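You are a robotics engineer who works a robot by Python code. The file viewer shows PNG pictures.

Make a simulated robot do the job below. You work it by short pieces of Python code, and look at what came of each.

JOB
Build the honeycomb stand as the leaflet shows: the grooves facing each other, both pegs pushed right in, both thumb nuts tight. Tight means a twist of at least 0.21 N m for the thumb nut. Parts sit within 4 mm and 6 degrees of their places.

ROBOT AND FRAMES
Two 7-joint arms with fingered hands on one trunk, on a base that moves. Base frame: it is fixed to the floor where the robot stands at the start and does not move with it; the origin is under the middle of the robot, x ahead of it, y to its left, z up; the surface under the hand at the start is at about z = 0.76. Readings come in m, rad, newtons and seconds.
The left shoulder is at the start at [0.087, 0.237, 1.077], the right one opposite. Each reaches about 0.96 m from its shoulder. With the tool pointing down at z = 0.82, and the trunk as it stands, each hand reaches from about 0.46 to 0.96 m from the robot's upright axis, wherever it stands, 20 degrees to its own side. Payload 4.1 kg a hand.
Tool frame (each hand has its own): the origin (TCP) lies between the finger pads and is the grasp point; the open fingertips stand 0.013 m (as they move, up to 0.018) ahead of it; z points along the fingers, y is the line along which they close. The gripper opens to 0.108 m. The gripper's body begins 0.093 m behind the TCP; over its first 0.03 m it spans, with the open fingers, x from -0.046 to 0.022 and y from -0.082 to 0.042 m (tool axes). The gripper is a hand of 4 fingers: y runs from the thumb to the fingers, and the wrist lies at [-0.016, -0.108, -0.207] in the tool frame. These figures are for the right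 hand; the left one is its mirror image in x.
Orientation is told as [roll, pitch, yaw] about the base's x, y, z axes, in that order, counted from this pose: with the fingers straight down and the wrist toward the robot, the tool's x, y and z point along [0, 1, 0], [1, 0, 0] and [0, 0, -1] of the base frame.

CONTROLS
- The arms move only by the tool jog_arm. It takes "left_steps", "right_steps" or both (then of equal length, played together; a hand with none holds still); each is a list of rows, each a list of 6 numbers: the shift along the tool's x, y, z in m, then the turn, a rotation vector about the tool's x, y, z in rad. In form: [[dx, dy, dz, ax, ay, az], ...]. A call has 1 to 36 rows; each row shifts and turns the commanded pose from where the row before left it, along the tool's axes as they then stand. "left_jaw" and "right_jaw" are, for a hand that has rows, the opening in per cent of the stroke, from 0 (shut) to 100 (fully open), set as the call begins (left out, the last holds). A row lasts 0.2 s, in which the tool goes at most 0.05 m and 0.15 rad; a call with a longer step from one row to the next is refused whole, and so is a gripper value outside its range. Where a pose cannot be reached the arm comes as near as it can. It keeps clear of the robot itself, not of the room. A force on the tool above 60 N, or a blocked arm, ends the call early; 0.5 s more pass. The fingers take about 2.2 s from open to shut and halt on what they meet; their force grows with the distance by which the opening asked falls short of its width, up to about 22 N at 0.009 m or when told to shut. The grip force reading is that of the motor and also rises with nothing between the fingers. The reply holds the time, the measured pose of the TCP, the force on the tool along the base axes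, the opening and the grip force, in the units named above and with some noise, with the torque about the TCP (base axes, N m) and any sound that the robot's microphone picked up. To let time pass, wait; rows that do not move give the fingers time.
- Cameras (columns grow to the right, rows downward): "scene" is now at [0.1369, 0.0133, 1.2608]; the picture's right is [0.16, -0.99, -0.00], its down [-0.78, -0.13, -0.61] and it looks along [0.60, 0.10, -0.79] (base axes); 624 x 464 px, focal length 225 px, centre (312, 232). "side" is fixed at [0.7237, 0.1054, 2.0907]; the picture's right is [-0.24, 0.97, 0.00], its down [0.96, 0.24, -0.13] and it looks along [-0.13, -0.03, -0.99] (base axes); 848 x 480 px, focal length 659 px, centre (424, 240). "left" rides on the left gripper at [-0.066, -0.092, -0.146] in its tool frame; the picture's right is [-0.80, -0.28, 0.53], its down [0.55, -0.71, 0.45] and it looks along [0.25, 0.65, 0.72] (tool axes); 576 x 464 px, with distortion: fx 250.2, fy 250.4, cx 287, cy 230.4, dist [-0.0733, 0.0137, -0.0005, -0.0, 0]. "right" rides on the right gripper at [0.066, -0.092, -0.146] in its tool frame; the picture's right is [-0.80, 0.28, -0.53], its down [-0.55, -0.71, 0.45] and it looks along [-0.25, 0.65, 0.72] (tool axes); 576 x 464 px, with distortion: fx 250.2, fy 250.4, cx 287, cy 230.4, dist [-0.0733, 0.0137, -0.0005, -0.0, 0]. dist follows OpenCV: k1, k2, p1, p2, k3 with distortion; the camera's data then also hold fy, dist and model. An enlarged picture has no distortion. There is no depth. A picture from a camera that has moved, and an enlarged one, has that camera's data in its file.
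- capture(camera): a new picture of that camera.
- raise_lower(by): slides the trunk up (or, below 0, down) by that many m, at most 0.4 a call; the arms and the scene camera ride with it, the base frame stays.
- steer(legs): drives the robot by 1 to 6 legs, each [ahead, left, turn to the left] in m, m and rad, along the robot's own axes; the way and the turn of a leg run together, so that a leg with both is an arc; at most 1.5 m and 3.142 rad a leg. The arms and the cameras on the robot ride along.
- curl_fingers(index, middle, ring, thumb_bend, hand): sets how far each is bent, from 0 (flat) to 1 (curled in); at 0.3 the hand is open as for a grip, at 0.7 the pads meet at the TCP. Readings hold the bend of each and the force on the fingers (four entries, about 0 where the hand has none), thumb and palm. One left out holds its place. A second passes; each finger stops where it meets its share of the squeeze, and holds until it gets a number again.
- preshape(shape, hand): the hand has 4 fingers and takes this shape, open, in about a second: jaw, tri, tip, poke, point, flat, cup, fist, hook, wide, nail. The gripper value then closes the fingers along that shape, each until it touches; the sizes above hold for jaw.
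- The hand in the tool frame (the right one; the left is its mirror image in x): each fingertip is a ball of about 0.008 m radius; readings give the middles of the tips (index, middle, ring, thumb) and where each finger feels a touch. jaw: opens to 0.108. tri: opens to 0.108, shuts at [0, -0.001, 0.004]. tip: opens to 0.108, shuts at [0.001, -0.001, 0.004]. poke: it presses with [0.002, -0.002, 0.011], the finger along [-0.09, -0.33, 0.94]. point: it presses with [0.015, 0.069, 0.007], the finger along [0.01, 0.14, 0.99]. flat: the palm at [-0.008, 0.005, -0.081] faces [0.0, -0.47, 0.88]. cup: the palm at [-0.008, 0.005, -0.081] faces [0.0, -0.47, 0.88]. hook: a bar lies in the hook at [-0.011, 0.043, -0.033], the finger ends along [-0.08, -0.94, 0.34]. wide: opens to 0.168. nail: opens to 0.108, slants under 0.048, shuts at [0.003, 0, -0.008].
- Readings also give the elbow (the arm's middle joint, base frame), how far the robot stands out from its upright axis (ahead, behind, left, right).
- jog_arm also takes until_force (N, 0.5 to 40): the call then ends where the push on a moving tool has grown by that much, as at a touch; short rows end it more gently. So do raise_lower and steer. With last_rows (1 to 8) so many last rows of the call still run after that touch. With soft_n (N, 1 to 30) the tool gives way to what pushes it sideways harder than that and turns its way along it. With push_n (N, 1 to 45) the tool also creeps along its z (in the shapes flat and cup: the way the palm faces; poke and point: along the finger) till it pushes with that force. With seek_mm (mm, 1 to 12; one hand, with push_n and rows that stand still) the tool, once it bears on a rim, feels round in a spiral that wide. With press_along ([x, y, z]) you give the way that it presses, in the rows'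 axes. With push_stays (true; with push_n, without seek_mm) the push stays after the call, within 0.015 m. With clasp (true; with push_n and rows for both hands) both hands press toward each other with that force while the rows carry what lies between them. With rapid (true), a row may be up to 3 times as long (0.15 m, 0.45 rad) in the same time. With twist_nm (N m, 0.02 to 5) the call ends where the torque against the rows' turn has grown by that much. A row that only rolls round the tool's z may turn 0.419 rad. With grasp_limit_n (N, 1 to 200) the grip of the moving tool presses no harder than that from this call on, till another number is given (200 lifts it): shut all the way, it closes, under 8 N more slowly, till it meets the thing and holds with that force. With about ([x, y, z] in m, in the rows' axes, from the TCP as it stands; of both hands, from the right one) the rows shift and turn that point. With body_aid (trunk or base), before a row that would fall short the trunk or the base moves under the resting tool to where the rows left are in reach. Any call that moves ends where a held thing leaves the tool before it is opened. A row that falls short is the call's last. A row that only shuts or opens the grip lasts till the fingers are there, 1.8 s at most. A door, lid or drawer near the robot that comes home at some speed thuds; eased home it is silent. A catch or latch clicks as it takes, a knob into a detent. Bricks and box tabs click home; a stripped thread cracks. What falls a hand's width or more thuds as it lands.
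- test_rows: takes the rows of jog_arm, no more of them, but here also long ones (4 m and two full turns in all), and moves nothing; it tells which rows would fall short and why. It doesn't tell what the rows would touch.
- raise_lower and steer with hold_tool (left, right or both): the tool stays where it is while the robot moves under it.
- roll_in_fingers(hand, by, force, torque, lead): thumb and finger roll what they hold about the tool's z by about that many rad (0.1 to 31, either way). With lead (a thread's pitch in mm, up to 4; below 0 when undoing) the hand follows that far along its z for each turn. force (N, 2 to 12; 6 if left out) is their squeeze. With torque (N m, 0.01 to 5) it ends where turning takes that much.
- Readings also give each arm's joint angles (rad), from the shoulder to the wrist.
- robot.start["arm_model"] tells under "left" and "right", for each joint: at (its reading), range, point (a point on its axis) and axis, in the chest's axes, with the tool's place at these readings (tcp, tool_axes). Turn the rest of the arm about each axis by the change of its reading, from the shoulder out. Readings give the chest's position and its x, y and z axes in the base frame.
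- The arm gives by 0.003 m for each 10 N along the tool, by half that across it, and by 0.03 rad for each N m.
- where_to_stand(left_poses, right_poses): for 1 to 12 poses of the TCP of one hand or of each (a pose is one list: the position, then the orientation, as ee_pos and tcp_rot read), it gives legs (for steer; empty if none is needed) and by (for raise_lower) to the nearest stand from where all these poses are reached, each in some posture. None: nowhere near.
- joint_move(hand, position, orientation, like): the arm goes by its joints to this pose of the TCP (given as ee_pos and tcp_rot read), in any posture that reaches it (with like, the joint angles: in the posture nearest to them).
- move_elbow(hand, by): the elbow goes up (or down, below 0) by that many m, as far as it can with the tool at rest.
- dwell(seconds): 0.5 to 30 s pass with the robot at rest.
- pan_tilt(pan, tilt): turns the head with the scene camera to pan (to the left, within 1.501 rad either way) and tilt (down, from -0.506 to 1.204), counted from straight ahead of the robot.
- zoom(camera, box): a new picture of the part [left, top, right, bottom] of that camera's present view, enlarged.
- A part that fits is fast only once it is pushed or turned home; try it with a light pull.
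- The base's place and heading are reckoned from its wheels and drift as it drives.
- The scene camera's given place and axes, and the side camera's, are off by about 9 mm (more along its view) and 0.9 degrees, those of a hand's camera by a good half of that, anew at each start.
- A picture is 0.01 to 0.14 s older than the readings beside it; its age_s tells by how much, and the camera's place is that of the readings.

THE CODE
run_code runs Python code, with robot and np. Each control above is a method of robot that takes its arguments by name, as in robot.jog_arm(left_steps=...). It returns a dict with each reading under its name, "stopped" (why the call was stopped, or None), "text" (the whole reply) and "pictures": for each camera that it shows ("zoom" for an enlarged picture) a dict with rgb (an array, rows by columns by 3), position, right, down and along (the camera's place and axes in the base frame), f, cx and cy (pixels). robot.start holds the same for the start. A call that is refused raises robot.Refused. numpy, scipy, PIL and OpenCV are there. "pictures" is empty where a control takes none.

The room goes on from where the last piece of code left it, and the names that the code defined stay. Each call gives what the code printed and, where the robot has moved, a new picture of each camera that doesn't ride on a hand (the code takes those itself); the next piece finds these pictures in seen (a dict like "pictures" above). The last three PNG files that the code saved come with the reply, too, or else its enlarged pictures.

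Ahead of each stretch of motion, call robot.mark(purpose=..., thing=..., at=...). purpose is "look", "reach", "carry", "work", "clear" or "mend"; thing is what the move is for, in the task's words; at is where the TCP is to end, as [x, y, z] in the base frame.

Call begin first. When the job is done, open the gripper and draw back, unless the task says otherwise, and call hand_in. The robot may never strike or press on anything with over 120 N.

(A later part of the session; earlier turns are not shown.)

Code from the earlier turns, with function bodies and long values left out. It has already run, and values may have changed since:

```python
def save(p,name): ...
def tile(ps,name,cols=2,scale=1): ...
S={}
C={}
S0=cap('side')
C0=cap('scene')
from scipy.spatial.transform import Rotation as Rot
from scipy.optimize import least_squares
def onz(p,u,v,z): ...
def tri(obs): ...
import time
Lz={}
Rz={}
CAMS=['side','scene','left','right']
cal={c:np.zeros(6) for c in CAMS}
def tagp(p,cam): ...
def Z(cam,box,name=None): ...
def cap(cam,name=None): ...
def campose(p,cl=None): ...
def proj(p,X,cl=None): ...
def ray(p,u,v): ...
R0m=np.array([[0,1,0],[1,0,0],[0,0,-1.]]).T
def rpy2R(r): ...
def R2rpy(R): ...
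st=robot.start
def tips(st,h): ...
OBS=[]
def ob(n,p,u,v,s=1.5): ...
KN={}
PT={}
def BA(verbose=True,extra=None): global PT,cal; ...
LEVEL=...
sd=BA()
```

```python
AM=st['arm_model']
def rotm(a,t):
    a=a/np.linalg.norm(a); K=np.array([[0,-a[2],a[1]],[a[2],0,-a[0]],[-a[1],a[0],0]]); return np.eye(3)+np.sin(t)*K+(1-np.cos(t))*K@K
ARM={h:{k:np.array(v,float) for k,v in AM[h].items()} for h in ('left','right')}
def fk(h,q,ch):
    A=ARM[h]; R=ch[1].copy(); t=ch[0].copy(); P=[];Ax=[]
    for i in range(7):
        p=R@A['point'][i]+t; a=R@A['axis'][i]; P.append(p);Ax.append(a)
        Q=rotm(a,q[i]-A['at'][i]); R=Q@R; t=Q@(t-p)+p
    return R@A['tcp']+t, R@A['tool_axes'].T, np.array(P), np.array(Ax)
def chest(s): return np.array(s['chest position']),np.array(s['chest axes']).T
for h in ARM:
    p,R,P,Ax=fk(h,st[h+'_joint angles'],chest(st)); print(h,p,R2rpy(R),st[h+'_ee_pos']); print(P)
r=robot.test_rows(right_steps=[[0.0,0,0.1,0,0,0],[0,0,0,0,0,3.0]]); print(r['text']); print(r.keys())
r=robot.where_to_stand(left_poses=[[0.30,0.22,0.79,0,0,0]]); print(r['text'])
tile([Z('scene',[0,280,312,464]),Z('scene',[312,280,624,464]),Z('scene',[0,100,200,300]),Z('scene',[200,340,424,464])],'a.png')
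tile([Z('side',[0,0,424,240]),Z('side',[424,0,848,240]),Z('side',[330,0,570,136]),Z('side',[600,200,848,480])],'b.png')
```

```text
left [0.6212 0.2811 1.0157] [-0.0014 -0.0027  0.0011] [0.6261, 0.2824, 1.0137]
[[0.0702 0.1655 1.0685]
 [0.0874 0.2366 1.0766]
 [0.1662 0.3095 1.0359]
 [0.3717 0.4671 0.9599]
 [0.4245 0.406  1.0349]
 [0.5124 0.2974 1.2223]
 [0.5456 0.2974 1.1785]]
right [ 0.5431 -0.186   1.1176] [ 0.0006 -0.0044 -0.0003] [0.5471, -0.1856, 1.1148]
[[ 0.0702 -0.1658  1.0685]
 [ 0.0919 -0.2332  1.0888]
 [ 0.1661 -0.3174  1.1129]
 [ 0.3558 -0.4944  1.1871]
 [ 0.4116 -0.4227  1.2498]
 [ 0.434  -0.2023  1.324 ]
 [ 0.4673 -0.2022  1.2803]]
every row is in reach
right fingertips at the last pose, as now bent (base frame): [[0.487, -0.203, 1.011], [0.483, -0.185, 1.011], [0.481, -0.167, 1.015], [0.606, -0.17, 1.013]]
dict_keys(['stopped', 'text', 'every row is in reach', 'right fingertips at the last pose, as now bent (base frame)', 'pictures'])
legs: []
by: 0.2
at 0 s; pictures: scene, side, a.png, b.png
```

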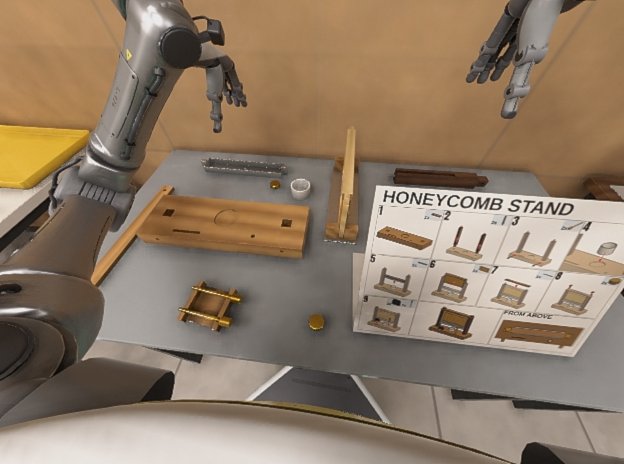

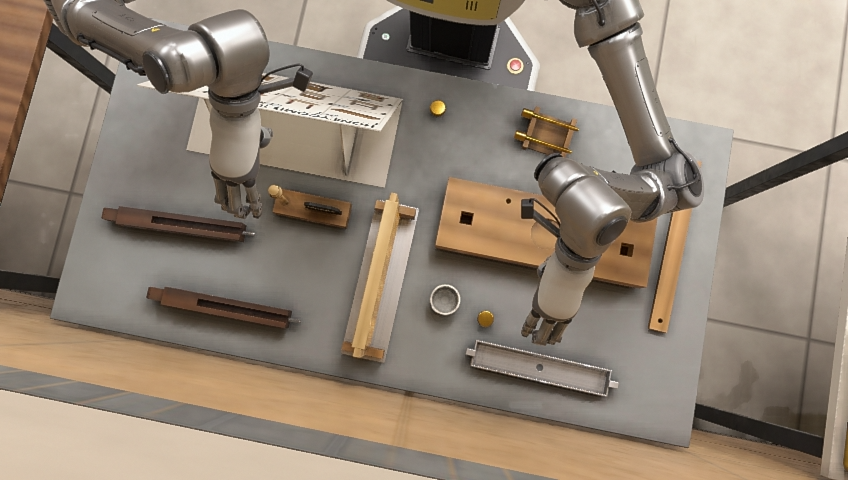

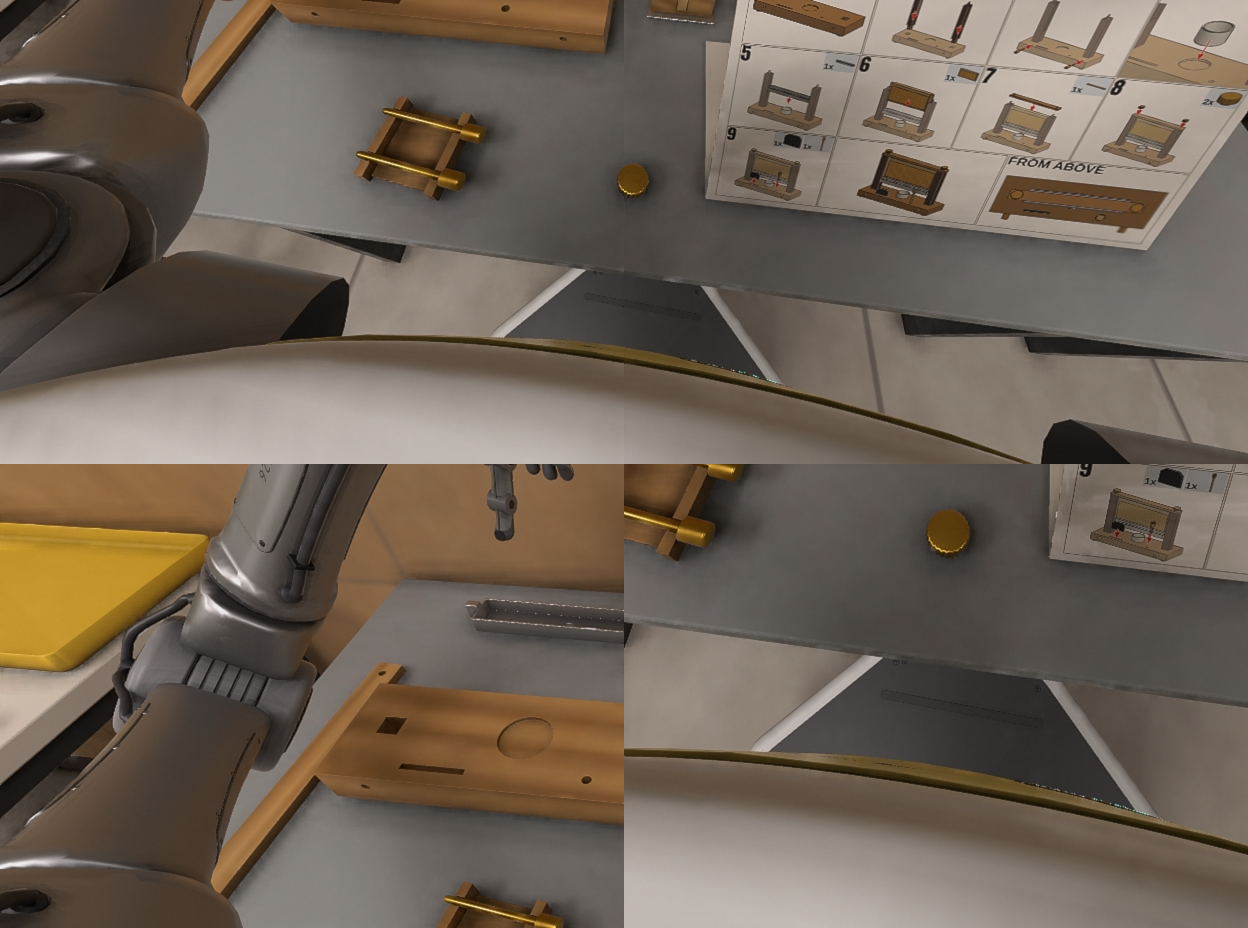

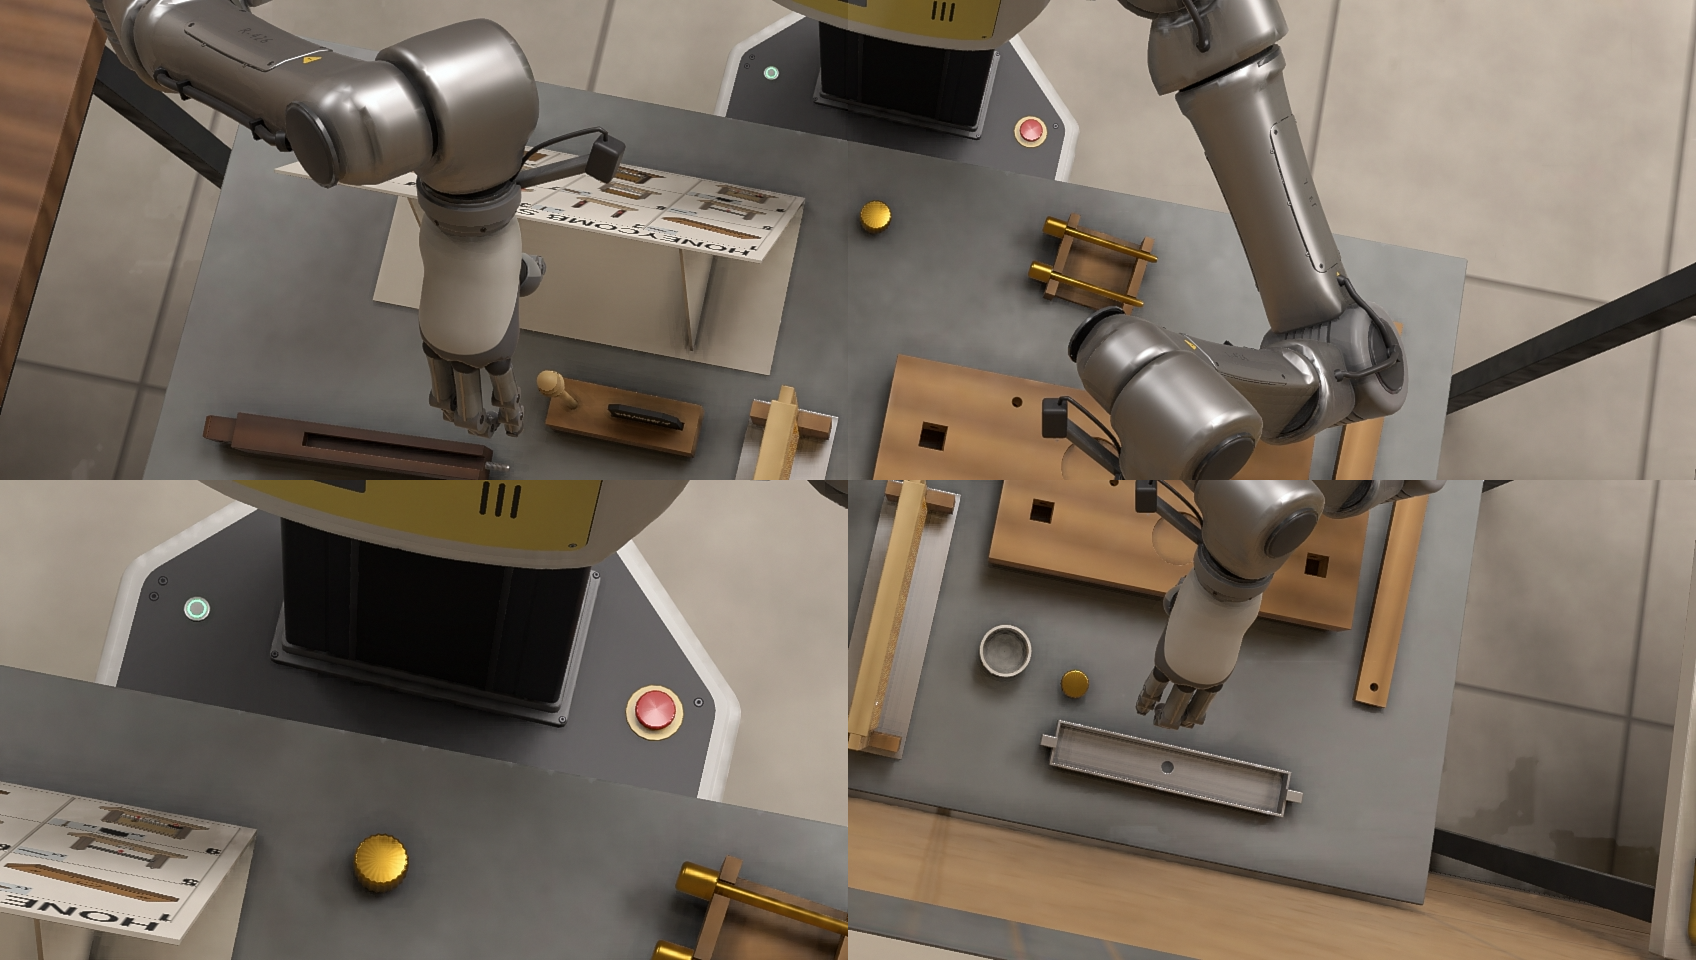

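```python
print('leaf',tri([(S0,381,131),(C0,376,186)])[0],onz(S0,137.5,85,1.02),onz(S0,402,99,0.76),onz(C0,573,356,0.76))
print('table',onz(S0,52,318,.76),onz(S0,690,446,.76),onz(S0,733,130,.76))
fr=tri([(S['frame'],1294-848,513-480),(C['frame'],942-624,745-464)]); print('frame',fr,tri([(S['frame'],1203-848,916-480),(C['frame'],960-624,488-464)]))
def Rz_(a): return Rot.from_euler('z',a).as_matrix()
def Rx_(a): return Rot.from_euler('x',a).as_matrix()
def Ry_(a): return Rot.from_euler('y',a).as_matrix()
BOX={}
def box(n,c,h,R=np.eye(3)): BOX[n]=(np.array(c,float),np.array(h,float),R)
yawT=0.05
box('table',[0.525,0,0.74],[0.325,0.645,0.02],Rz_(yawT))
box('wall',[0.96,0.0,1.2],[0.1,2,1.2],Rz_(yawT))
box('leaf',[0.362,-0.268,0.89],[0.004,0.222,0.152],Rz_(yawT)@Ry_(np.arctan2(0.15,0.26)))
box('leafsup',[0.42,-0.26,0.85],[0.035,0.14,0.09],Rz_(yawT))
box('frame',[0.63,-0.005,0.84],[0.155,0.015,0.08],Rz_(0.04))
box('dipper',[0.542,-0.22,0.84],[0.012,0.012,0.075]); box('tag',[0.54,-0.14,0.80],[0.026,0.07,0.035])
YB=np.arctan2(-(0.47834-0.49165),0.4625-0.141); print('yaw',YB)
box('base',[0.480,0.301,0.785],[0.07,0.21,0.026],Rz_(YB))
box('cradle',[0.305,0.27,0.775],[0.045,0.06,0.02])
box('cup',[0.658,0.137,0.78],[0.029,0.029,0.02])
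def sdf(P,skip=()):
    out={}
    for n,(c,h,R) in BOX.items():
        if n in skip: continue
        d=np.abs((P-c)@R)-h; out[n]=np.linalg.norm(np.maximum(d,0),axis=1)+np.minimum(d.max(1),0)
    return out
def handsph(h):
    s=1 if h=='right' else -1
    L=[([0.066,-0.092,-0.146],0.028),([0.035,-0.085,-0.16],0.02),([-0.016,-0.075,-0.163],0.045),([-0.014,-0.045,-0.125],0.042),([-0.014,-0.015,-0.10],0.042),([-0.012,0.015,-0.08],0.035),([0.0,-0.04,-0.07],0.022)]
    return np.array([[s*p[0],p[1],p[2]] for p,r in L]),np.array([r for p,r in L])
def armsph(h,q,ch):
    p,R,P,Ax=fk(h,q,ch)
    w5=P[4]+Ax[4]*((P[5]-P[4])@Ax[4])
    pts=[P[2]+(P[3]-P[2])*t for t in np.linspace(0,1,6)]+[P[3]+(P[4]-P[3])*0.5]+[P[4]+(w5-P[4])*t for t in np.linspace(0,1,6)]+[P[5],P[5]+(w5-P[5])*1.35,P[6]]
    rad=[0.055]*5+[0.07,0.06]+[0.048]*5+[0.052,0.068,0.045,0.052]
    hp,hr=handsph(h)
    return np.r_[np.array(pts),p+hp@R.T],np.r_[rad,hr]
def clear(h,q,ch,skip=()):
    P,r=armsph(h,q,ch); d=sdf(P,skip); n=min(d,key=lambda k:(d[k]-r).min()); i=(d[n]-r).argmin()
    # body
    Pc=(P[4:]-ch[0])@ch[1]; db=np.abs(Pc-[0,0,-0.15])-[0.10,0.13,0.35]; db=np.linalg.norm(np.maximum(db,0),axis=1)-0.04-r[4:]
    if db.min()<(d[n]-r)[i]: return db.min(),'body',int(db.argmin()+4)
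    return (d[n]-r)[i],n,int(i)
def ik(h,pt,Rt,ch,q0,it=60,null=0.0):
    q=np.array(q0,float); lo,hi=ARM[h]['range'].T; lo=lo+0.02;hi=hi-0.02
    for k in range(it):
        p,R,P,Ax=fk(h,q,ch); e=np.r_[pt-p,0.3*Rot.from_matrix(Rt@R.T).as_rotvec()]
        if np.linalg.norm(e)<2e-4 and (k>0 or not null): return q,True
        J=np.r_[np.cross(Ax,p-P).T,0.3*Ax.T]
        w=np.ones(7)
        for _ in range(3):
            Jw=J*w; dq=w*(Jw.T@np.linalg.solve(Jw@Jw.T+1e-4*np.eye(6),e))
            if null and k==0:
                g=-null*((q-(lo+hi)/2)/((hi-lo)/2))**5; dq+=g-np.linalg.pinv(J)@J@g
            bad=((q+dq<lo)|(q+dq>hi))&(w>0)
            if not bad.any(): break
            w[bad]=0
        m=np.abs(dq).max()
        if m>0.4: dq*=0.4/m
        q=np.clip(q+dq,lo,hi)
    return q,False
rng=np.random.default_rng(0)
def ikall(h,pt,Rt,ch,n=40,skip=()):
    lo,hi=ARM[h]['range'].T; out=[]
    for _ in range(n):
        q,ok=ik(h,pt,Rt,ch,rng.uniform(lo,hi),40)
        if ok: out.append((clear(h,q,ch,skip),float(np.minimum(q-lo,hi-q).min()),q))
    out.sort(key=lambda o:-min(o[0][0],0.05)-0.2*min(o[1],0.3)); return out
def chat(dz=0,x=0,y=0,yaw=0): return (np.array([0.0046+x,y,1.068+dz]),Rz_(yaw))
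for h in ARM: print(h,clear(h,st[h+'_joint angles'],chest(st)))
# post frames: columns = side(x), axis(y), groove(z)
def postframe(k):
    t=(PT[k+'_tN']+PT[k+'_tF'])/2; s=(PT[k+'_sN']+PT[k+'_sF'])/2; y=(s-t); y[2]=0; y/=np.linalg.norm(y); z=np.array([0,0,1.])
    return t-[0,0,0.018],np.array([np.cross(y,z),y,z]).T
PF={k:postframe(k) for k in 'AB'}
M1=np.mean([PT['m1'+k] for k in ('NR','NL','FR','FL')],0);M2=np.mean([PT['m2'+k] for k in ('NR','NL','FR','FL')],0)
RL=Rz_(YB)@Rx_(np.pi/2); RR=Rz_(YB+np.pi)@Rx_(np.pi/2)
def grasp(a,far,s=0.14): # in post frame
    R=Rx_(-a)@(Rz_(np.pi) if far else np.eye(3))@R0m
    return np.array([0,s,0.002]),R
for k,far,(M,RM) in (('B',False,(M2,RL)),('A',True,(M1,RR)),('A',False,(M1,RR)),('B',False,(M1,RR))):
  for a in (0,0.5):
    g,G=grasp(a,far)
    for dz in (0.1,0.3):
        o1=ikall('right',PF[k][0]+PF[k][1]@g,PF[k][1]@G,chat(dz),25); o2=ikall('right',M+RM@g,RM@G,chat(dz),25)
        f=lambda o: (len(o),np.round(o[0][0][0],3),o[0][0][1:],round(o[0][1],2),o[0][2].round(1)) if o else None
        print(k,far,a,dz,f(o1),'|',f(o2))
```

```text
leaf [ 0.4191 -0.0391  1.0229] [ 0.4382 -0.4627  1.02  ] [ 0.2665 -0.0484  0.76  ] [ 0.2914 -0.4719  0.76  ]
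table [ 0.879  -0.6233  0.76  ] [0.8219 0.6742 0.76  ] [0.167  0.6441 0.76  ]
frame (array([ 0.4971, -0.0013,  0.9142]), [0.0005, 0.0005]) (array([0.7996, 0.0056, 0.915 ]), [0.0004, 0.0004])
yaw 0.04137606113628324
left (np.float64(0.0821469570297548), 'base', 5)
right (np.float64(0.11664192800866774), 'leaf', 5)
B False 0 0.1 (6, np.float64(0.049), ('wall', 21), 0.21, array([ 1.6,  0.7, -2.4,  1.1, -1.3,  0.2, -2.5])) | (3, np.float64(-0.052), ('leaf', 5), 0.22, array([ 1.1, -0.2, -1.6,  1.1, -0.8, -0.7, -2.7]))
B False 0 0.3 (9, np.float64(0.049), ('wall', 21), 0.44, array([ 1.1,  0.5, -2.1,  0.8,  0.5, -0.2,  1.8])) | None
B False 0.5 0.1 (7, np.float64(-0.006), ('dipper', 14), 0.35, array([ 1.5,  0.7, -2.2,  1.4,  0.7, -0.9,  1.5])) | (3, np.float64(0.121), ('leaf', 6), 0.23, array([ 1.9, -0.2, -2. ,  1.4,  0.1, -0.8, -2.7]))
B False 0.5 0.3 (8, np.float64(0.049), ('wall', 21), 0.34, array([ 1. ,  0.3, -1.5,  0.4, -2.5,  0.7, -2.4])) | (4, np.float64(0.064), ('body', 4), 0.04, array([ 0.8, -0.4, -1.5,  0.8, -0.6, -0.5,  2.8]))
A True 0 0.1 (5, np.float64(0.047), ('leaf', 5), 0.28, array([ 1.4,  0.7, -2.3,  0.6, -0.7,  1.7, -0.2])) | None
A True 0 0.3 None | None
A True 0.5 0.1 (3, np.float64(0.01), ('leaf', 5), 0.15, array([ 1.3,  0.6, -1.7,  0.6, -1.6,  1.9,  0.3])) | (2, np.float64(0.1), ('body', 4), 0.06, array([ 2.2, -0.3, -2. ,  1. , -1.5,  1.8, -2. ]))
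A True 0.5 0.3 None | None
A False 0 0.1 (6, np.float64(0.016), ('leaf', 13), 0.22, array([ 1.6,  1.1, -2.3,  1.6, -2.3,  0.2, -1.7])) | None
A False 0 0.3 (11, np.float64(0.017), ('leaf', 13), 0.31, array([ 1.1, -0.1,  2. ,  1.2, -0.4, -1. , -1.5])) | None
A False 0.5 0.1 (8, np.float64(-0.003), ('leafsup', 13), 0.3, array([ 1.2,  1.2, -1.6,  1.7, -2.6,  1. , -2.1])) | None
A False 0.5 0.3 (3, np.float64(-0.003), ('leafsup', 13), 0.17, array([ 1.3, -0.1,  2.4,  1.3, -0.1, -0.5, -2.4])) | None
B False 0 0.1 (3, np.float64(0.049), ('wall', 21), 0.56, array([ 1.3,  0.9, -1.7,  1.1, -1.8,  0.5, -2.4])) | None
B False 0 0.3 (6, np.float64(0.049), ('wall', 21), 0.35, array([ 1.1, -0.1,  1.8,  0.4, -1. , -0.5, -0.6])) | None
B False 0.5 0.1 (3, np.float64(0.049), ('wall', 21), 0.06, array([ 1.7,  0.4, -2.5,  1.1, -1.8,  0.6, -1.9])) | None
B False 0.5 0.3 (4, np.float64(-0.003), ('leaf', 7), 0.58, array([ 0.9,  0.3, -1.4,  0.6,  0.2, -0.8,  1.1])) | None
at 0 s; pictures: none, as the robot has not moved
```

```python
box('frame',[0.648,0.002,0.84],[0.155,0.015,0.076],Rz_(0.023))
box('leaf',[0.354,-0.256,0.891],[0.004,0.213,0.152],Rz_(yawT)@Ry_(np.arctan2(0.15,0.263)))
def fkb(h,Q,ch):
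    A=ARM[h]; N=len(Q); R=np.broadcast_to(ch[1],(N,3,3)).copy(); t=np.broadcast_to(ch[0],(N,3)).copy(); P=np.zeros((N,7,3));Ax=np.zeros((N,7,3))
    for i in range(7):
        a=A['axis'][i]/np.linalg.norm(A['axis'][i]); p=A['point'][i]
        P[:,i]=R@p+t; Ax[:,i]=R@a
        K=np.array([[0,-a[2],a[1]],[a[2],0,-a[0]],[-a[1],a[0],0]]); th=Q[:,i]-A['at'][i]
        L=np.eye(3)+np.sin(th)[:,None,None]*K+(1-np.cos(th))[:,None,None]*(K@K)
        R=R@L; t=P[:,i]-R@p
    return R@A['tcp']+t, R@A['tool_axes'].T, P, Ax
def ikb(h,pt,Rt,ch,Q,it=30):
    lo,hi=ARM[h]['range'].T; Q=Q.copy()
    for k in range(it):
        p,R,P,Ax=fkb(h,Q,ch); e=np.c_[pt-p,0.3*Rot.from_matrix(Rt@R.transpose(0,2,1)).as_rotvec()]
        J=np.concatenate([np.cross(Ax,p[:,None]-P),0.3*Ax],2).transpose(0,2,1)
        dq=(J.transpose(0,2,1)@np.linalg.solve(J@J.transpose(0,2,1)+(3e-3 if k<it//2 else 1e-4)*np.eye(6),e[...,None]))[...,0]
        dq*=np.minimum(1,0.6/np.abs(dq).max(1,keepdims=True).clip(1e-9)); Q=np.clip(Q+dq,lo+.01,hi-.01)
    return Q,np.linalg.norm(e,axis=1)<1e-3
def clearb(h,Q,ch,skip=()):
    p,R,P,Ax=fkb(h,Q,ch); w5=P[:,4]+Ax[:,4]*((P[:,5]-P[:,4])*Ax[:,4]).sum(1,keepdims=True)
    pts=[P[:,2]+(P[:,3]-P[:,2])*t for t in np.linspace(0,1,6)]+[(P[:,3]+P[:,4])*0.5]+[P[:,4]+(w5-P[:,4])*t for t in np.linspace(0,1,6)]+[P[:,5],P[:,5]+(w5-P[:,5])*1.35,P[:,6]]
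    hp,hr=handsph(h); r=np.r_[[0.055]*5+[0.07,0.06]+[0.048]*5+[0.052,0.068,0.045,0.052],hr]
    X=np.concatenate([np.stack(pts,1),p[:,None]+hp@R.transpose(0,2,1)],1)
    d=np.min(list(sdf(X.reshape(-1,3),skip).values()),0).reshape(len(Q),-1)-r
    Pc=(X[:,4:]-ch[0])@ch[1]; db=np.abs(Pc-[0,0,-0.15])-[0.10,0.13,0.35]; db=np.linalg.norm(np.maximum(db,0),axis=2)-0.04-r[4:]
    return np.minimum(d.min(1),db.min(1))
def best(h,pt,Rt,ch,n=80,skip=(),allq=False):
    lo,hi=ARM[h]['range'].T
    Q,ok=ikb(h,pt,Rt,ch,rng.uniform(lo,hi,(n,7))); Q=Q[ok]
    if not len(Q): return (-9,None) if not allq else ([],[])
    c=clearb(h,Q,ch,skip); m=np.minimum(Q-lo,hi-Q); m[:,3]=np.minimum(Q[:,3]-0.3,hi[3]-Q[:,3]); s=np.minimum(c*10,m.min(1))
    if allq: o=np.argsort(-s); return s[o],Q[o]
    return s.max(),Q[s.argmax()]
t0=time.time()
def smap(h,pt,Rt,x=0,yaw=0,ys=(-0.28,-0.14,0,0.14,0.28),dzs=(0,0.1,0.2,0.3,0.36)):
    return np.array([[best(h,pt,Rt,chat(dz,x,y,yaw))[0] for y in ys] for dz in dzs]).round(2)
a=0.45
for k,far,(M,RM) in (('B',False,(M2,RL)),('A',True,(M1,RR))):
    g,G=grasp(a,far,0.15)
    print(k,'pick | place'); print(np.c_[smap('right',PF[k][0]+PF[k][1]@g,PF[k][1]@G),smap('right',M+RM@g,RM@G)])
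print(time.time()-t0)
```

```text
B pick | place
[[ 0.16  0.49  0.49  0.39  0.39 -9.   -9.    0.34  0.48  0.28]
 [ 0.21  0.49  0.49  0.49  0.44 -9.   -9.    0.19  0.43  0.29]
 [ 0.04  0.38  0.49  0.49  0.23 -9.   -9.    0.16  0.38  0.5 ]
 [-9.    0.06  0.15  0.11 -9.   -9.   -9.    0.05  0.4   0.72]
 [-9.   -9.   -9.   -9.   -9.   -9.   -9.   -9.    0.12  0.66]]
A pick | place
[[ 0.25  0.31  0.23  0.26 -0.49 -9.   -9.    0.02  0.35  0.25]
 [ 0.17  0.37  0.37  0.3  -9.   -9.   -9.    0.1   0.31  0.36]
 [-9.    0.25  0.35 -9.   -9.   -9.   -9.    0.02  0.13  0.21]
 [-9.   -9.   -9.   -9.   -9.   -9.   -9.   -9.    0.07  0.25]
 [-9.   -9.   -9.   -9.   -9.   -9.   -9.   -9.    0.02  0.27]]
5.698402166366577
at 0 s; pictures: none, as the robot has not moved
```

```python
def slerp(Ra,Rb,t): return Rot.from_rotvec(Rot.from_matrix(Rb@Ra.T).as_rotvec()*t).as_matrix()@Ra
def dense(W,blend=0.04):
    # W: list of (p,R); corners rounded by smoothing along the arc length
    ps=[W[0][0]];Rs=[W[0][1]]
    for (pa,Ra),(pb,Rb) in zip(W[:-1],W[1:]):
        L=max(np.linalg.norm(pb-pa),np.linalg.norm(Rot.from_matrix(Rb@Ra.T).as_rotvec())/3); n=max(1,int(np.ceil(L/0.002)))
        for i in range(1,n+1): ps.append(pa+(pb-pa)*i/n); Rs.append(slerp(Ra,Rb,i/n))
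    ps=np.array(ps); Rs=np.array(Rs); k=int(blend/0.002); N=len(ps)
    if k and len(W)>2:
        p2=ps.copy();R2=Rs.copy()
        for i in range(N):
            w=min(k,i,N-1-i); p2[i]=ps[i-w:i+w+1].mean(0); U,_,Vt=np.linalg.svd(Rs[i-w:i+w+1].mean(0)); R2[i]=U@Vt
        ps,Rs=p2,R2
    return ps,Rs
def path(W,v=0.04,blend=0.04,n=None,ease=True):
    W=[(np.array(p,float),R) for p,R in W]
    ps,Rs=dense(W,blend)
    ds=np.maximum(np.linalg.norm(np.diff(ps,axis=0),axis=1),np.linalg.norm(Rot.from_matrix(Rs[1:]@Rs[:-1].transpose(0,2,1)).as_rotvec(),axis=1)/3)
    s=np.r_[0,np.cumsum(ds+1e-9)]
    if n is None:
        n=max(1,int(np.ceil(s[-1]/v)))
        if ease and n>=2: n+=2
    w=np.ones(n)
    if ease and n>=4: w[0]=w[-1]=0.3; w[1]=w[-2]=0.72
    t=np.cumsum(w)/w.sum()*s[-1]; out=[W[0]]
    for x in t:
        i=min(np.searchsorted(s,x,side='right')-1,len(s)-2); f=(x-s[i])/(s[i+1]-s[i])
        out.append((ps[i]+(ps[i+1]-ps[i])*f,slerp(Rs[i],Rs[i+1],f)))
    return out
def torows(T):
    return [[float(x) for x in np.r_[Ra.T@(pb-pa),Rot.from_matrix(Ra.T@Rb).as_rotvec()]] for (pa,Ra),(pb,Rb) in zip(T[:-1],T[1:])]
def sim(h,T,ch,q,null=0.05,skip=(),held=None,pr=0):
    lo,hi=ARM[h]['range'].T; cm=(9,);mm=9;bad=[];hm=(9,)
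    for i,(p,R) in enumerate(T):
        q,ok=ik(h,p,R,ch,q,30,null)
        if not ok: bad.append(i)
        c=clear(h,q,ch,skip)
        if c[0]<cm[0]: cm=(round(float(c[0]),3),)+c[1:]+(i,)
        mm=min(mm,np.minimum(q-lo,hi-q).min())
        if held is not None:
            d=sdf(p+held@R.T,('table','base')); n=min(d,key=lambda k:d[k].min())
            if d[n].min()<hm[0]: hm=(round(float(d[n].min()),3),n,i)
        if pr and (i%pr==0 or i==len(T)-1): print(i,p.round(2),q.round(2),fk(h,q,ch)[2][3].round(2),round(c[0],3),c[1:])
    return q,dict(n=len(T),bad=bad,clear=cm,margin=round(float(mm),2),held=hm)
up=lambda z: np.array([0,0,z])
def postposes(k,far,a,s=0.15):
    g,G=grasp(a,far,s); M,RM=(M1,RR) if far else (M2,RL)
    pts=np.array([[x,y,z] for x in(-.018,.018) for z in(-.018,.018) for y in np.linspace(-0.034,0.274,8)])
    return (PF[k][0]+PF[k][1]@g,PF[k][1]@G),(M+RM@g,RM@G),(pts-g)@G
for y,dz in ((0.15,0.1),(0.15,0.16),(0.2,0.12)):
  for a in (0.2,0.45):
    ch=chat(dz,0,y); q=np.array(st['right_joint angles']); p0,Ra=fk('right',q,ch)[:2]
    (pg,Rg),(pp,Rp),held=postposes('B',False,a)
    q,i1=sim('right',path([(p0,Ra),(pg+up(0.25),Rg),(pg,Rg)]),ch,q); 
    q,i2=sim('right',path([(pg,Rg),(pg+up(0.1),Rg),(np.array([0.7,-0.15,1.12]),slerp(Rg,Rp,0.6)),(np.array([0.58,0.15,1.15]),Rp),(pp+up(0.1),Rp),(pp,Rp)]),ch,q,held=held)
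    print(y,dz,a,i1,i2,q.round(2))
```

```text
0.15 0.1 0.2 {'n': 19, 'bad': [], 'clear': (-0.01, 'leaf', 6, 18), 'margin': 0.1, 'held': (9,)} {'n': 32, 'bad': [], 'clear': (-0.07, 'leaf', 5, 27), 'margin': 0.03, 'held': (0.039, 'frame', 16)} [ 0.34 -0.19 -0.61  1.76 -2.79  0.74 -1.94]
0.15 0.1 0.45 {'n': 19, 'bad': [], 'clear': (0.004, 'leaf', 6, 18), 'margin': 0.19, 'held': (9,)} {'n': 32, 'bad': [30, 31], 'clear': (-0.067, 'leaf', 5, 31), 'margin': 0.03, 'held': (0.039, 'frame', 16)} [ 0.79  0.08 -0.82  1.82 -2.84  1.03 -1.41]
0.15 0.16 0.2 {'n': 20, 'bad': [], 'clear': (0.013, 'leaf', 6, 19), 'margin': 0.14, 'held': (9,)} {'n': 32, 'bad': [], 'clear': (-0.05, 'leaf', 6, 26), 'margin': 0.03, 'held': (0.039, 'frame', 16)} [ 0.37 -0.08 -0.72  1.67 -2.81  0.56 -1.81]
0.15 0.16 0.45 {'n': 20, 'bad': [], 'clear': (0.027, 'leaf', 6, 19), 'margin': 0.24, 'held': (9,)} {'n': 32, 'bad': [28, 29, 30, 31], 'clear': (-0.031, 'leaf', 5, 29), 'margin': 0.07, 'held': (0.039, 'frame', 16)} [ 0.38 -0.15 -0.61  1.7  -2.79  0.86 -2.04]
0.2 0.12 0.2 {'n': 20, 'bad': [], 'clear': (0.025, 'leaf', 6, 19), 'margin': 0.02, 'held': (9,)} {'n': 32, 'bad': [5, 6, 7, 8, 9], 'clear': (-0.064, 'leaf', 5, 27), 'margin': 0.03, 'held': (0.039, 'frame', 16)} [ 0.47  0.1  -0.75  1.87 -2.83  0.68 -1.56]
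0.2 0.12 0.45 {'n': 20, 'bad': [], 'clear': (0.011, 'leaf', 6, 19), 'margin': 0.1, 'held': (9,)} {'n': 32, 'bad': [], 'clear': (-0.07, 'leaf', 5, 29), 'margin': 0.02, 'held': (0.039, 'frame', 16)} [ 0.45 -0.03 -0.64  1.92 -2.84  1.03 -1.83]
at 0 s; pictures: none, as the robot has not moved
```

```python
def fam(h,p,R,ch,n=300,skip=(),step=0.25,smin=-0.3):
    s,Q=best(h,p,R,ch,n,skip,allq=True); keep=[]
    for a,q in zip(s,Q):
        if a>smin and all(np.abs(q-k).max()>step*2 for _,k in keep): keep.append((a,q))
    for a,q in keep[:9]: print('  ',round(a,2),q.round(2),'elb',fk(h,q,ch)[2][3].round(2),np.round(clear(h,q,ch,skip)[0],3),clear(h,q,ch,skip)[1:])
a=0.35
for y,dz in ((0.15,0.15),(0.27,0.25)):
    ch=chat(dz,0,y)
    for k,far in (('B',False),('A',True)):
        G_,P_,held=postposes(k,far,a)
        if y<0.2: print(k,'pick',y,dz); fam('right',*G_,ch)
        print(k,'place',y,dz); fam('right',*P_,ch)
```

```text
B pick 0.15 0.15
   0.49 [ 1.21  0.88 -1.66  0.96 -2.13  0.61 -2.48] elb [ 0.41 -0.3   1.17] 0.049 ('wall', 21)
   0.37 [ 1.43  0.78 -2.19  0.93 -1.87  0.4  -2.29] elb [ 0.44 -0.25  1.22] 0.049 ('wall', 21)
   0.27 [ 1.47 -0.01  2.29  0.94 -1.23 -0.44 -1.21] elb [ 0.46 -0.01  1.15] 0.049 ('wall', 21)
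   0.1 [ 0.97  0.87 -1.12  0.99 -2.36  0.78 -2.7 ] elb [ 0.38 -0.31  1.11] 0.01 ('leaf', 6)
   0.07 [ 1.25 -0.14  1.72  0.97 -0.94 -0.66 -0.98] elb [0.43 0.01 1.08] 0.007 ('leaf', 5)
   0.06 [ 1.47  0.78 -2.51  1.25  0.49 -0.4   1.85] elb [ 0.44 -0.25  1.23] 0.008 ('dipper', 14)
   0.05 [ 1.48 -0.04  2.51  1.26  2.59  0.47  1.1 ] elb [0.45 0.   1.15] 0.005 ('dipper', 14)
   0.03 [ 1.09  0.91 -1.68  1.27  0.58 -0.72  1.14] elb [ 0.38 -0.32  1.14] 0.003 ('dipper', 14)
   -0.07 [ 1.24 -0.17  1.98  1.27  2.56  0.7   1.57] elb [0.42 0.02 1.07] -0.007 ('leaf', 6)
B place 0.15 0.15
   0.45 [ 1.63  0.13 -2.11  1.73 -0.37 -1.01 -2.54] elb [0.47 0.01 1.22] 0.103 ('base', 14)
   0.01 [ 0.36 -0.14 -1.01  1.76 -0.13 -0.8   1.72] elb [0.21 0.   0.87] 0.001 ('body', 4)
   -0.23 [ 0.28 -0.22 -0.59  1.72 -2.84  0.81 -2.08] elb [0.19 0.02 0.87] -0.023 ('body', 4)
A pick 0.15 0.15
   0.2 [ 1.22  0.34  1.99  0.51  0.99  1.56 -0.55] elb [ 0.45 -0.17  1.11] 0.02 ('leaf', 5)
   0.03 [ 1.13  0.66 -1.63  0.59  1.57 -1.72 -2.97] elb [ 0.42 -0.23  1.11] 0.014 ('leaf', 5)
   -0.03 [ 1.01  0.5   0.46  0.27  2.55  1.84 -0.41] elb [ 0.42 -0.22  1.09] -0.003 ('leaf', 5)
   -0.15 [ 1.1   0.5   1.11  0.15  1.89  1.74 -0.4 ] elb [ 0.43 -0.23  1.11] 0.018 ('leaf', 6)
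A place 0.15 0.15
   0.21 [ 2.11 -0.2  -2.19  1.43 -1.56  1.7  -1.79] elb [0.38 0.16 1.33] 0.111 ('base', 16)
   0.09 [ 1.96 -0.07 -2.06  1.85  1.5  -1.92  1.74] elb [0.42 0.11 1.31] 0.111 ('base', 16)
   0.01 [ 0.43 -0.34 -0.86  1.43 -1.28 -2.   -0.05] elb [0.22 0.07 0.9 ] 0.002 ('body', 4)
   -0.03 [ 0.4  -0.32 -0.8   1.84  1.68  2.    2.66] elb [0.22 0.06 0.9 ] -0.003 ('body', 4)
B place 0.27 0.25
   0.67 [ 0.34  0.27 -1.14  1.8  -0.28 -0.5   2.09] elb [ 0.22 -0.04  0.97] 0.07 ('leaf', 6)
   0.38 [ 1.33  0.34 -2.18  1.72 -0.75 -0.99 -2.53] elb [0.46 0.01 1.23] 0.103 ('base', 14)
   0.36 [ 0.18  0.12 -0.63  1.73 -2.5   0.55 -2.22] elb [0.17 0.01 0.95] 0.038 ('body', 5)
   0.18 [ 0.59  0.4  -1.38  1.75 -0.6  -0.53  2.7 ] elb [ 0.3  -0.07  1.02] 0.018 ('leaf', 6)
   0.16 [ 1.4   0.32 -1.95  1.95  2.7   1.05  0.27] elb [0.47 0.03 1.26] 0.129 ('base', 20)
   0.1 [ 0.16  0.11 -0.93  1.86  0.04 -0.57  1.51] elb [0.15 0.02 0.94] 0.01 ('body', 6)
   0.09 [ 0.38  0.29 -0.83  1.78 -2.77  0.5  -1.67] elb [ 0.24 -0.05  0.98] 0.044 ('leaf', 6)
A place 0.27 0.25
   0.26 [ 1.77 -0.05 -2.29  1.58 -1.86  1.75 -1.57] elb [0.44 0.2  1.35] 0.111 ('base', 16)
   0.13 [ 1.87 -0.11 -2.44  1.98  1.4  -1.64  1.99] elb [0.43 0.23 1.37] 0.111 ('base', 16)
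   0.07 [ 0.26  0.01 -0.8   1.98  1.91  1.93  2.86] elb [0.19 0.05 0.95] 0.013 ('body', 5)
   0.05 [ 0.3   0.01 -0.96  1.6  -1.08 -1.96  0.14] elb [0.2  0.06 0.96] 0.018 ('body', 5)
at 0 s; pictures: none, as the robot has not moved
```

```python
print('A pick at y=0: rows dz, cols a')
for s_ in (0.13,0.19):
    print(np.array([[best('right',*postposes('A',True,a,s_)[0],chat(dz),200)[0] for a in (0,0.15,0.3,0.45)] for dz in (0.05,0.1,0.15,0.2,0.25)]).round(2))
def addpost(n,M): box(n,M+up(0.125),[0.018,0.018,0.125],Rz_(YB)); box(n+'s',M+up(0.262),[0.004,0.004,0.012])
ys=(0.15,0.2,0.25,0.3);dzs=(0.1,0.15,0.2,0.25,0.3)
for a in (0.2,0.45):
    GA,PA,_=postposes('A',True,a,0.16); GB,PB,_=postposes('B',False,a,0.16)
    m1=smap('right',*PA,ys=ys,dzs=dzs); addpost('postR',M1)
    m2=smap('right',*GB,ys=ys,dzs=dzs); m3=smap('right',*PB,ys=ys,dzs=dzs); del BOX['postR'],BOX['postRs']
    print(a,'A place | B pick | B place'); print(np.c_[m1,m2,m3])
```

```text
A pick at y=0: rows dz, cols a
[[ 0.31  0.3   0.35  0.34]
 [ 0.34  0.37  0.32  0.33]
 [ 0.37  0.36  0.41  0.4 ]
 [ 0.07  0.29  0.34  0.33]
 [-9.   -9.   -9.   -9.  ]]
[[ 0.33  0.36  0.35  0.37]
 [ 0.37  0.36  0.43  0.33]
 [ 0.39  0.38  0.42  0.43]
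 [ 0.4   0.33  0.34  0.38]
 [-9.   -9.   -9.   -9.  ]]
0.2 A place | B pick | B place
[[ 0.13  0.03  0.23  0.06  0.39  0.12  0.42  0.34 -0.02 -0.01  0.01  0.07]
 [ 0.07  0.12  0.13  0.2   0.35  0.41  0.3   0.31  0.04  0.04  0.24  0.32]
 [ 0.01  0.12  0.04  0.15  0.41  0.41  0.36  0.37  0.3   0.28  0.56  0.55]
 [ 0.09  0.15  0.14  0.07  0.3   0.22  0.29 -9.    0.21  0.34  0.44  0.64]
 [ 0.05  0.1   0.03  0.17  0.18  0.25 -9.   -9.    0.35  0.38  0.41  0.54]]
0.45 A place | B pick | B place
[[ 0.35  0.31  0.22  0.15  0.49  0.49  0.36  0.18  0.14  0.11  0.01  0.13]
 [ 0.3   0.36  0.3   0.23  0.41  0.49  0.42  0.16  0.2   0.11  0.34  0.34]
 [ 0.25  0.23  0.27  0.22  0.49  0.38  0.36  0.24  0.21  0.06  0.11  0.34]
 [ 0.21  0.2   0.22  0.23  0.37  0.29  0.13  0.22  0.16  0.5   0.27  0.58]
 [ 0.16  0.21  0.27  0.27  0.14  0.19  0.02 -9.    0.44  0.52  0.65  0.71]]
at 0 s; pictures: none, as the robot has not moved
```

```python
dz=0.17; ch=chat(dz); q=np.array(st['right_joint angles']); p0,Ra=fk('right',q,ch)[:2]
(pg,Rg),(pp,Rp),held=postposes('A',True,0.42,0.145)
print(pg,R2rpy(Rg),pp,R2rpy(Rp))
fam('right',pg,Rg,ch)
for sg in (1,-1):
  for null in (0.0,0.1):
    Rm=Rz_(sg*np.pi/2)@R0m
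    T=path([(p0,Ra),(np.array([0.6,-0.3,1.17]),Rm),(pg+[0,0.02,0.2],Rg),(pg,Rg)])
    qq,i1=sim('right',T,ch,q,null=null,pr=0); print(sg,null,i1,qq.round(2),fk('right',qq,ch)[2][3])
```

```text
[ 0.6329 -0.3962  0.7797] [ 0.42   0.    -3.037] [0.4916 0.1429 0.9558] [-1.1508  0.      0.0414]
   0.4 [ 1.35  0.02  2.16  0.79  0.83  1.47 -0.39] elb [ 0.45 -0.19  1.14] 0.049 ('leaf', 5)
   0.37 [ 1.34  0.49 -2.13  0.84  2.03 -1.56 -2.63] elb [ 0.46 -0.31  1.17] 0.053 ('table', 21)
   0.2 [ 1.14  0.57 -1.58  0.88  1.55 -1.8  -2.56] elb [ 0.43 -0.35  1.12] 0.027 ('leaf', 6)
   0.09 [ 1.29  0.45 -2.46  0.39 -0.84  1.61  0.08] elb [ 0.45 -0.31  1.14] 0.05 ('leaf', 5)
   0.08 [ 1.08  0.49 -1.11  0.38 -2.14  1.87  0.09] elb [ 0.43 -0.33  1.1 ] 0.009 ('leaf', 5)
   0.05 [ 1.2   0.49 -1.89  0.35 -1.39  1.72  0.11] elb [ 0.44 -0.32  1.13] 0.032 ('leaf', 5)
   -0.12 [ 1.17 -0.08  1.6   0.87  1.31  1.66 -0.53] elb [ 0.43 -0.17  1.08] -0.012 ('leaf', 5)
   -0.15 [ 0.97  0.45 -0.55  0.47 -2.71  1.99  0.03] elb [ 0.42 -0.33  1.08] -0.015 ('leaf', 5)
1 0.0 {'n': 35, 'bad': [7, 8, 9, 10, 11, 12, 13, 14, 15, 16, 17, 18, 19, 20, 21, 22, 23, 24, 25, 26, 27, 28, 29, 30, 31, 32, 33, 34], 'clear': (0.103, 'body', 16, 20), 'margin': 0.02, 'held': (9,)} [ 1.26  1.4  -0.79  2.49 -1.79  1.23 -2.93] [ 0.2821 -0.5624  1.3142]
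1 0.1 {'n': 35, 'bad': [7, 8, 9, 10, 11, 12, 13, 14, 15, 16, 17, 18, 19, 20, 21, 22, 23, 24, 25, 26, 27, 28, 29, 30, 31, 32, 33, 34], 'clear': (0.101, 'body', 16, 20), 'margin': 0.02, 'held': (9,)} [ 1.17  1.43 -0.69  2.49 -1.78  1.23 -2.92] [ 0.2664 -0.5724  1.3055]
-1 0.0 {'n': 34, 'bad': [], 'clear': (0.03, 'leaf', 5, 33), 'margin': 0.02, 'held': (9,)} [ 1.19  0.49 -1.83  0.35 -1.45  1.73  0.11] [ 0.4424 -0.3205  1.124 ]
-1 0.1 {'n': 34, 'bad': [], 'clear': (0.033, 'leaf', 5, 33), 'margin': 0.02, 'held': (9,)} [ 1.21  0.49 -1.94  0.35 -1.34  1.71  0.11] [ 0.4438 -0.3191  1.1269]
at 0 s; pictures: none, as the robot has not moved
```

```python
def jsim(h,qa,qb,ch,held=None,skip=()):
    cm=(9,);ps=[];hm=9
    for t in np.linspace(0,1,25):
        q=qa+(qb-qa)*t; c=clear(h,q,ch,skip); p,R=fk(h,q,ch)[:2]; ps.append(p)
        if c[0]<cm[0]: cm=(round(float(c[0]),3),)+c[1:]+(round(t,2),)
        if held is not None: hm=min(hm,min(v.min() for v in sdf(p+held@R.T).values()))
    ps=np.array(ps); d=ps[-1]-ps[0]; d/=np.linalg.norm(d); dev=np.linalg.norm(np.cross(ps-ps[0],d),axis=1).max()
    return dict(clear=cm,dev=round(dev,3),lo=ps.min(0).round(2),hi=ps.max(0).round(2),held=round(hm,3))
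for dz in (0.13,0.15):
    ch=chat(dz); q=np.array(st['right_joint angles'])
    for j3 in (-2.0,-2.3):
        qg,ok=ik('right',pg,Rg,ch,[1.29,0.45,j3,0.6,-1.0,1.61,0.08])
        qpre,i=sim('right',path([(pg,Rg),(pg+[0,0.02,0.12],Rg)]),ch,qg,null=0)
        print(dz,qg.round(2),clear('right',qg,ch),qpre.round(2),jsim('right',q,qpre,ch))
        for null in (0,0.1):
            Rrel=Rp; prel=pp+[0,-0.23,0.19]
            Rmid=Rz_(-np.pi/2*-1)@Rx_(np.pi/2)@Rg
            for nm,Rm in (('geo+',slerp(Rg,Rz_(np.pi/2)@Rx_(np.pi/2)@Rg,1)),('roll',Rg@Rz_(np.pi/2)),('roll-',Rg@Rz_(-np.pi/2))):
                T=path([(pg,Rg),(pg+up(0.1),Rg),(np.array([0.62,-0.3,1.12]),Rm),(prel,Rrel)])
                q2,i2=sim('right',T,ch,qg,null=null,held=held)
                if not i2['bad']:
                    ch2=chat(dz,0,0.23); q3,i3=sim('right',path([(prel+[0,0.23,0],Rp),(pp,Rp)]),ch2,q2,null=null)
                    print('   ',nm,null,i2,q2.round(2),i3,q3.round(2))
```

```text
0.13 [ 1.33  0.57 -2.15  0.55 -1.14  1.68  0.17] (np.float64(0.045897588749217066), 'leaf', 5) [ 1.56  0.71 -2.13  0.84 -1.13  1.78  0.28] {'clear': (0.073, 'wall', 12, np.float64(1.0)), 'dev': np.float64(0.101), 'lo': array([ 0.54, -0.38,  0.9 ]), 'hi': array([ 0.63, -0.17,  1.25]), 'held': 9}
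    roll- 0 {'n': 33, 'bad': [], 'clear': (0.046, 'leaf', 5, 0), 'margin': 0.13, 'held': (0.033, 'dipper', 7)} [ 2.34  0.35 -1.94  1.84 -1.63  1.83 -1.94] {'n': 8, 'bad': [], 'clear': (0.117, 'base', 16, 7), 'margin': 0.18, 'held': (9,)} [ 2.02  0.07 -2.1   1.72 -1.75  1.77 -1.65]
    roll- 0.1 {'n': 33, 'bad': [], 'clear': (0.045, 'leaf', 5, 0), 'margin': 0.11, 'held': (0.033, 'dipper', 7)} [ 2.39  0.33 -2.    1.83 -1.59  1.76 -1.94] {'n': 8, 'bad': [], 'clear': (0.117, 'base', 16, 7), 'margin': 0.25, 'held': (9,)} [ 2.09  0.02 -2.17  1.72 -1.68  1.67 -1.63]
0.13 [ 1.37  0.55 -2.31  0.56 -0.99  1.63  0.16] (np.float64(0.052854605095482635), 'table', 21) [ 1.61  0.68 -2.29  0.85 -1.    1.71  0.26] {'clear': (0.074, 'wall', 12, np.float64(1.0)), 'dev': np.float64(0.112), 'lo': array([ 0.54, -0.38,  0.9 ]), 'hi': array([ 0.63, -0.16,  1.25]), 'held': 9}
    roll- 0 {'n': 33, 'bad': [], 'clear': (0.053, 'table', 21, 0), 'margin': 0.22, 'held': (0.033, 'dipper', 7)} [ 2.41  0.32 -2.01  1.83 -1.58  1.75 -1.94] {'n': 8, 'bad': [], 'clear': (0.117, 'base', 16, 7), 'margin': 0.26, 'held': (9,)} [ 2.08  0.03 -2.16  1.72 -1.69  1.69 -1.64]
    roll- 0.1 {'n': 33, 'bad': [], 'clear': (0.053, 'table', 21, 0), 'margin': 0.14, 'held': (0.033, 'dipper', 7)} [ 2.4   0.33 -2.01  1.83 -1.58  1.76 -1.94] {'n': 8, 'bad': [], 'clear': (0.117, 'base', 16, 7), 'margin': 0.25, 'held': (9,)} [ 2.09  0.02 -2.18  1.72 -1.68  1.67 -1.63]
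0.15 [ 1.29  0.53 -2.16  0.47 -1.13  1.67  0.14] (np.float64(0.044661669639261006), 'leaf', 5) [ 1.52  0.69 -2.14  0.81 -1.13  1.75  0.28] {'clear': (0.073, 'wall', 12, np.float64(1.0)), 'dev': np.float64(0.103), 'lo': array([ 0.54, -0.38,  0.9 ]), 'hi': array([ 0.63, -0.17,  1.27]), 'held': 9}
    roll- 0 {'n': 33, 'bad': [], 'clear': (0.045, 'leaf', 5, 0), 'margin': 0.15, 'held': (0.033, 'dipper', 7)} [ 2.32  0.32 -1.96  1.84 -1.63  1.82 -1.9 ] {'n': 8, 'bad': [], 'clear': (0.117, 'base', 16, 7), 'margin': 0.19, 'held': (9,)} [ 1.99  0.04 -2.13  1.7  -1.76  1.76 -1.63]
    roll- 0.1 {'n': 33, 'bad': [], 'clear': (0.044, 'leaf', 5, 0), 'margin': 0.13, 'held': (0.033, 'dipper', 7)} [ 2.36  0.3  -2.01  1.84 -1.6   1.76 -1.9 ] {'n': 8, 'bad': [], 'clear': (0.117, 'base', 16, 7), 'margin': 0.26, 'held': (9,)} [ 2.05 -0.   -2.19  1.69 -1.69  1.67 -1.62]
0.15 [ 1.32  0.51 -2.31  0.48 -0.99  1.63  0.13] (np.float64(0.05143114968714671), 'leaf', 5) [ 1.57  0.66 -2.29  0.82 -1.    1.7   0.25] {'clear': (0.075, 'wall', 12, np.float64(1.0)), 'dev': np.float64(0.113), 'lo': array([ 0.54, -0.38,  0.9 ]), 'hi': array([ 0.63, -0.16,  1.27]), 'held': 9}
    roll- 0 {'n': 33, 'bad': [], 'clear': (0.051, 'leaf', 5, 0), 'margin': 0.21, 'held': (0.033, 'dipper', 7)} [ 2.38  0.29 -2.03  1.83 -1.58  1.73 -1.9 ] {'n': 8, 'bad': [], 'clear': (0.117, 'base', 16, 7), 'margin': 0.27, 'held': (9,)} [ 2.04  0.   -2.19  1.69 -1.7   1.68 -1.62]
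    roll- 0.1 {'n': 33, 'bad': [], 'clear': (0.05, 'leaf', 5, 0), 'margin': 0.16, 'held': (0.033, 'dipper', 7)} [ 2.36  0.3  -2.02  1.84 -1.59  1.75 -1.9 ] {'n': 8, 'bad': [], 'clear': (0.117, 'base', 16, 7), 'margin': 0.26, 'held': (9,)} [ 2.05 -0.01 -2.19  1.69 -1.69  1.67 -1.62]
at 0 s; pictures: none, as the robot has not moved
```

```python
box('wall',[0.951,0.0,1.2],[0.1,2,1.2],Rz_(0.044))
ST=dict(st); LOG=[]
def upd(r,hs=('left','right'),pr=True):
    global ST
    ST={**ST,**{k:v for k,v in r.items() if k not in('pictures',)}}; LOG.append({k:v for k,v in r.items() if k!='pictures'})
    if pr:
        print('t',r.get('time'),'stopped:',r.get('stopped'))
        for h in hs: print(' ',h,r[h+'_ee_pos'],r[h+'_tcp_rot'],'F',r[h+'_force'],'T',r[h+'_ft_torque'],'w',r[h+'_gripper_width'],r[h+'_grasp_force'],'q',np.round(r[h+'_joint angles'],2),'elb',r[h+'_elbow'])
        known=('time','left_','right_','trunk travel','robot x','stands out','chest','head pan')
        ex=[l for l in r['text'].split('\n') if l.strip() and not l.startswith(known)]
        if ex: print('  |',' | '.join(ex))
    return r
def pose(h): return np.array(ST[h+'_ee_pos']),rpy2R(ST[h+'_tcp_rot'])
def Q(h): return np.array(ST[h+'_joint angles'])
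def mark(purpose,thing,at): robot.mark(purpose=purpose,thing=thing,at=[round(float(x),3) for x in at])
def jm(h,p,R,like=None):
    kw=dict(hand=h,position=[float(x) for x in p],orientation=[float(x) for x in R2rpy(R)])
    if like is not None: kw['like']=[float(x) for x in like]
    return upd(robot.joint_move(**kw),(h,))
def plan(h,W,v=0.04,blend=0.04,n=None,ease=True): return path([pose(h)]+list(W),v,blend,n,ease)
def check(h,T,held=None,skip=()):
    q,i=sim(h,T,chest(ST),Q(h),null=0,held=held,skip=skip); print('sim',i,q.round(2))
    rows=torows(T)
    if len(rows)<=36: print('test:',robot.test_rows(**{h+'_steps':rows})['text'].split('\n'+h+' fingertips')[0])
def run(h,T,jaw=None,still=0,pr=True,**kw):
    rows=(torows(T) if T else [])+[[0.]*6]*still; a={h+'_steps':rows}
    if jaw is not None: a[h+'_jaw']=float(jaw)
    return upd(robot.jog_arm(**a,**kw),(h,),pr)
def go(h,W,v=0.04,blend=0.04,n=None,ease=True,**kw): return run(h,plan(h,W,v,blend,n,ease),**kw)
ppre=pg+[0,0.02,0.12]
mark('reach','post',pg)
upd(robot.raise_lower(by=0.13))
qpre=np.array([1.61,0.68,-2.29,0.85,-1.0,1.71,0.26])
print(jsim('right',Q('right'),qpre,chest(ST)))
jm('right',ppre,Rg,qpre)
print(ST['chest position'],ST['robot x, y, heading'])
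r1=cap('right'); tile([r1],'a.png',cols=1,scale=1.5)
```

```text
t 2.2 stopped: None
  left [0.6262, 0.2804, 1.1418] [0.0, 0.004, 0.0] F [1.0, 0.3, -1.1] T [-0.01, 0.03, -0.02] w 0.1077 0.1 q [ 0.92  0.83 -0.24  2.13  0.91 -2.02  0.85] elb [0.3737, 0.4664, 1.0876]
  right [0.5481, -0.1856, 1.2426] [-0.001, 0.004, 0.0] F [0.1, -0.7, 0.0] T [-0.02, -0.03, 0.0] w 0.1074 0.0 q [ 1.54  1.17 -0.72  1.89 -1.74  1.78 -2.14] elb [0.3565, -0.4935, 1.3165]
{'clear': (0.061, 'wall', 12, np.float64(1.0)), 'dev': np.float64(0.112), 'lo': array([ 0.54, -0.37,  0.89]), 'hi': array([ 0.64, -0.16,  1.25]), 'held': 9}
t 5.6 stopped: None
  right [0.6324, -0.3754, 0.8991] [0.418, -0.002, -3.036] F [0.7, 0.7, -0.1] T [0.01, -0.03, 0.0] w 0.1074 0.0 q [ 1.61  0.71 -2.25  0.89 -1.04  1.72  0.28] elb [0.4544, -0.358, 1.2549]
[0.0066, 0.0007, 1.1968] [-0.0014, -0.0017, 0.001]
at 6 s; pictures: scene, side, a.png
```

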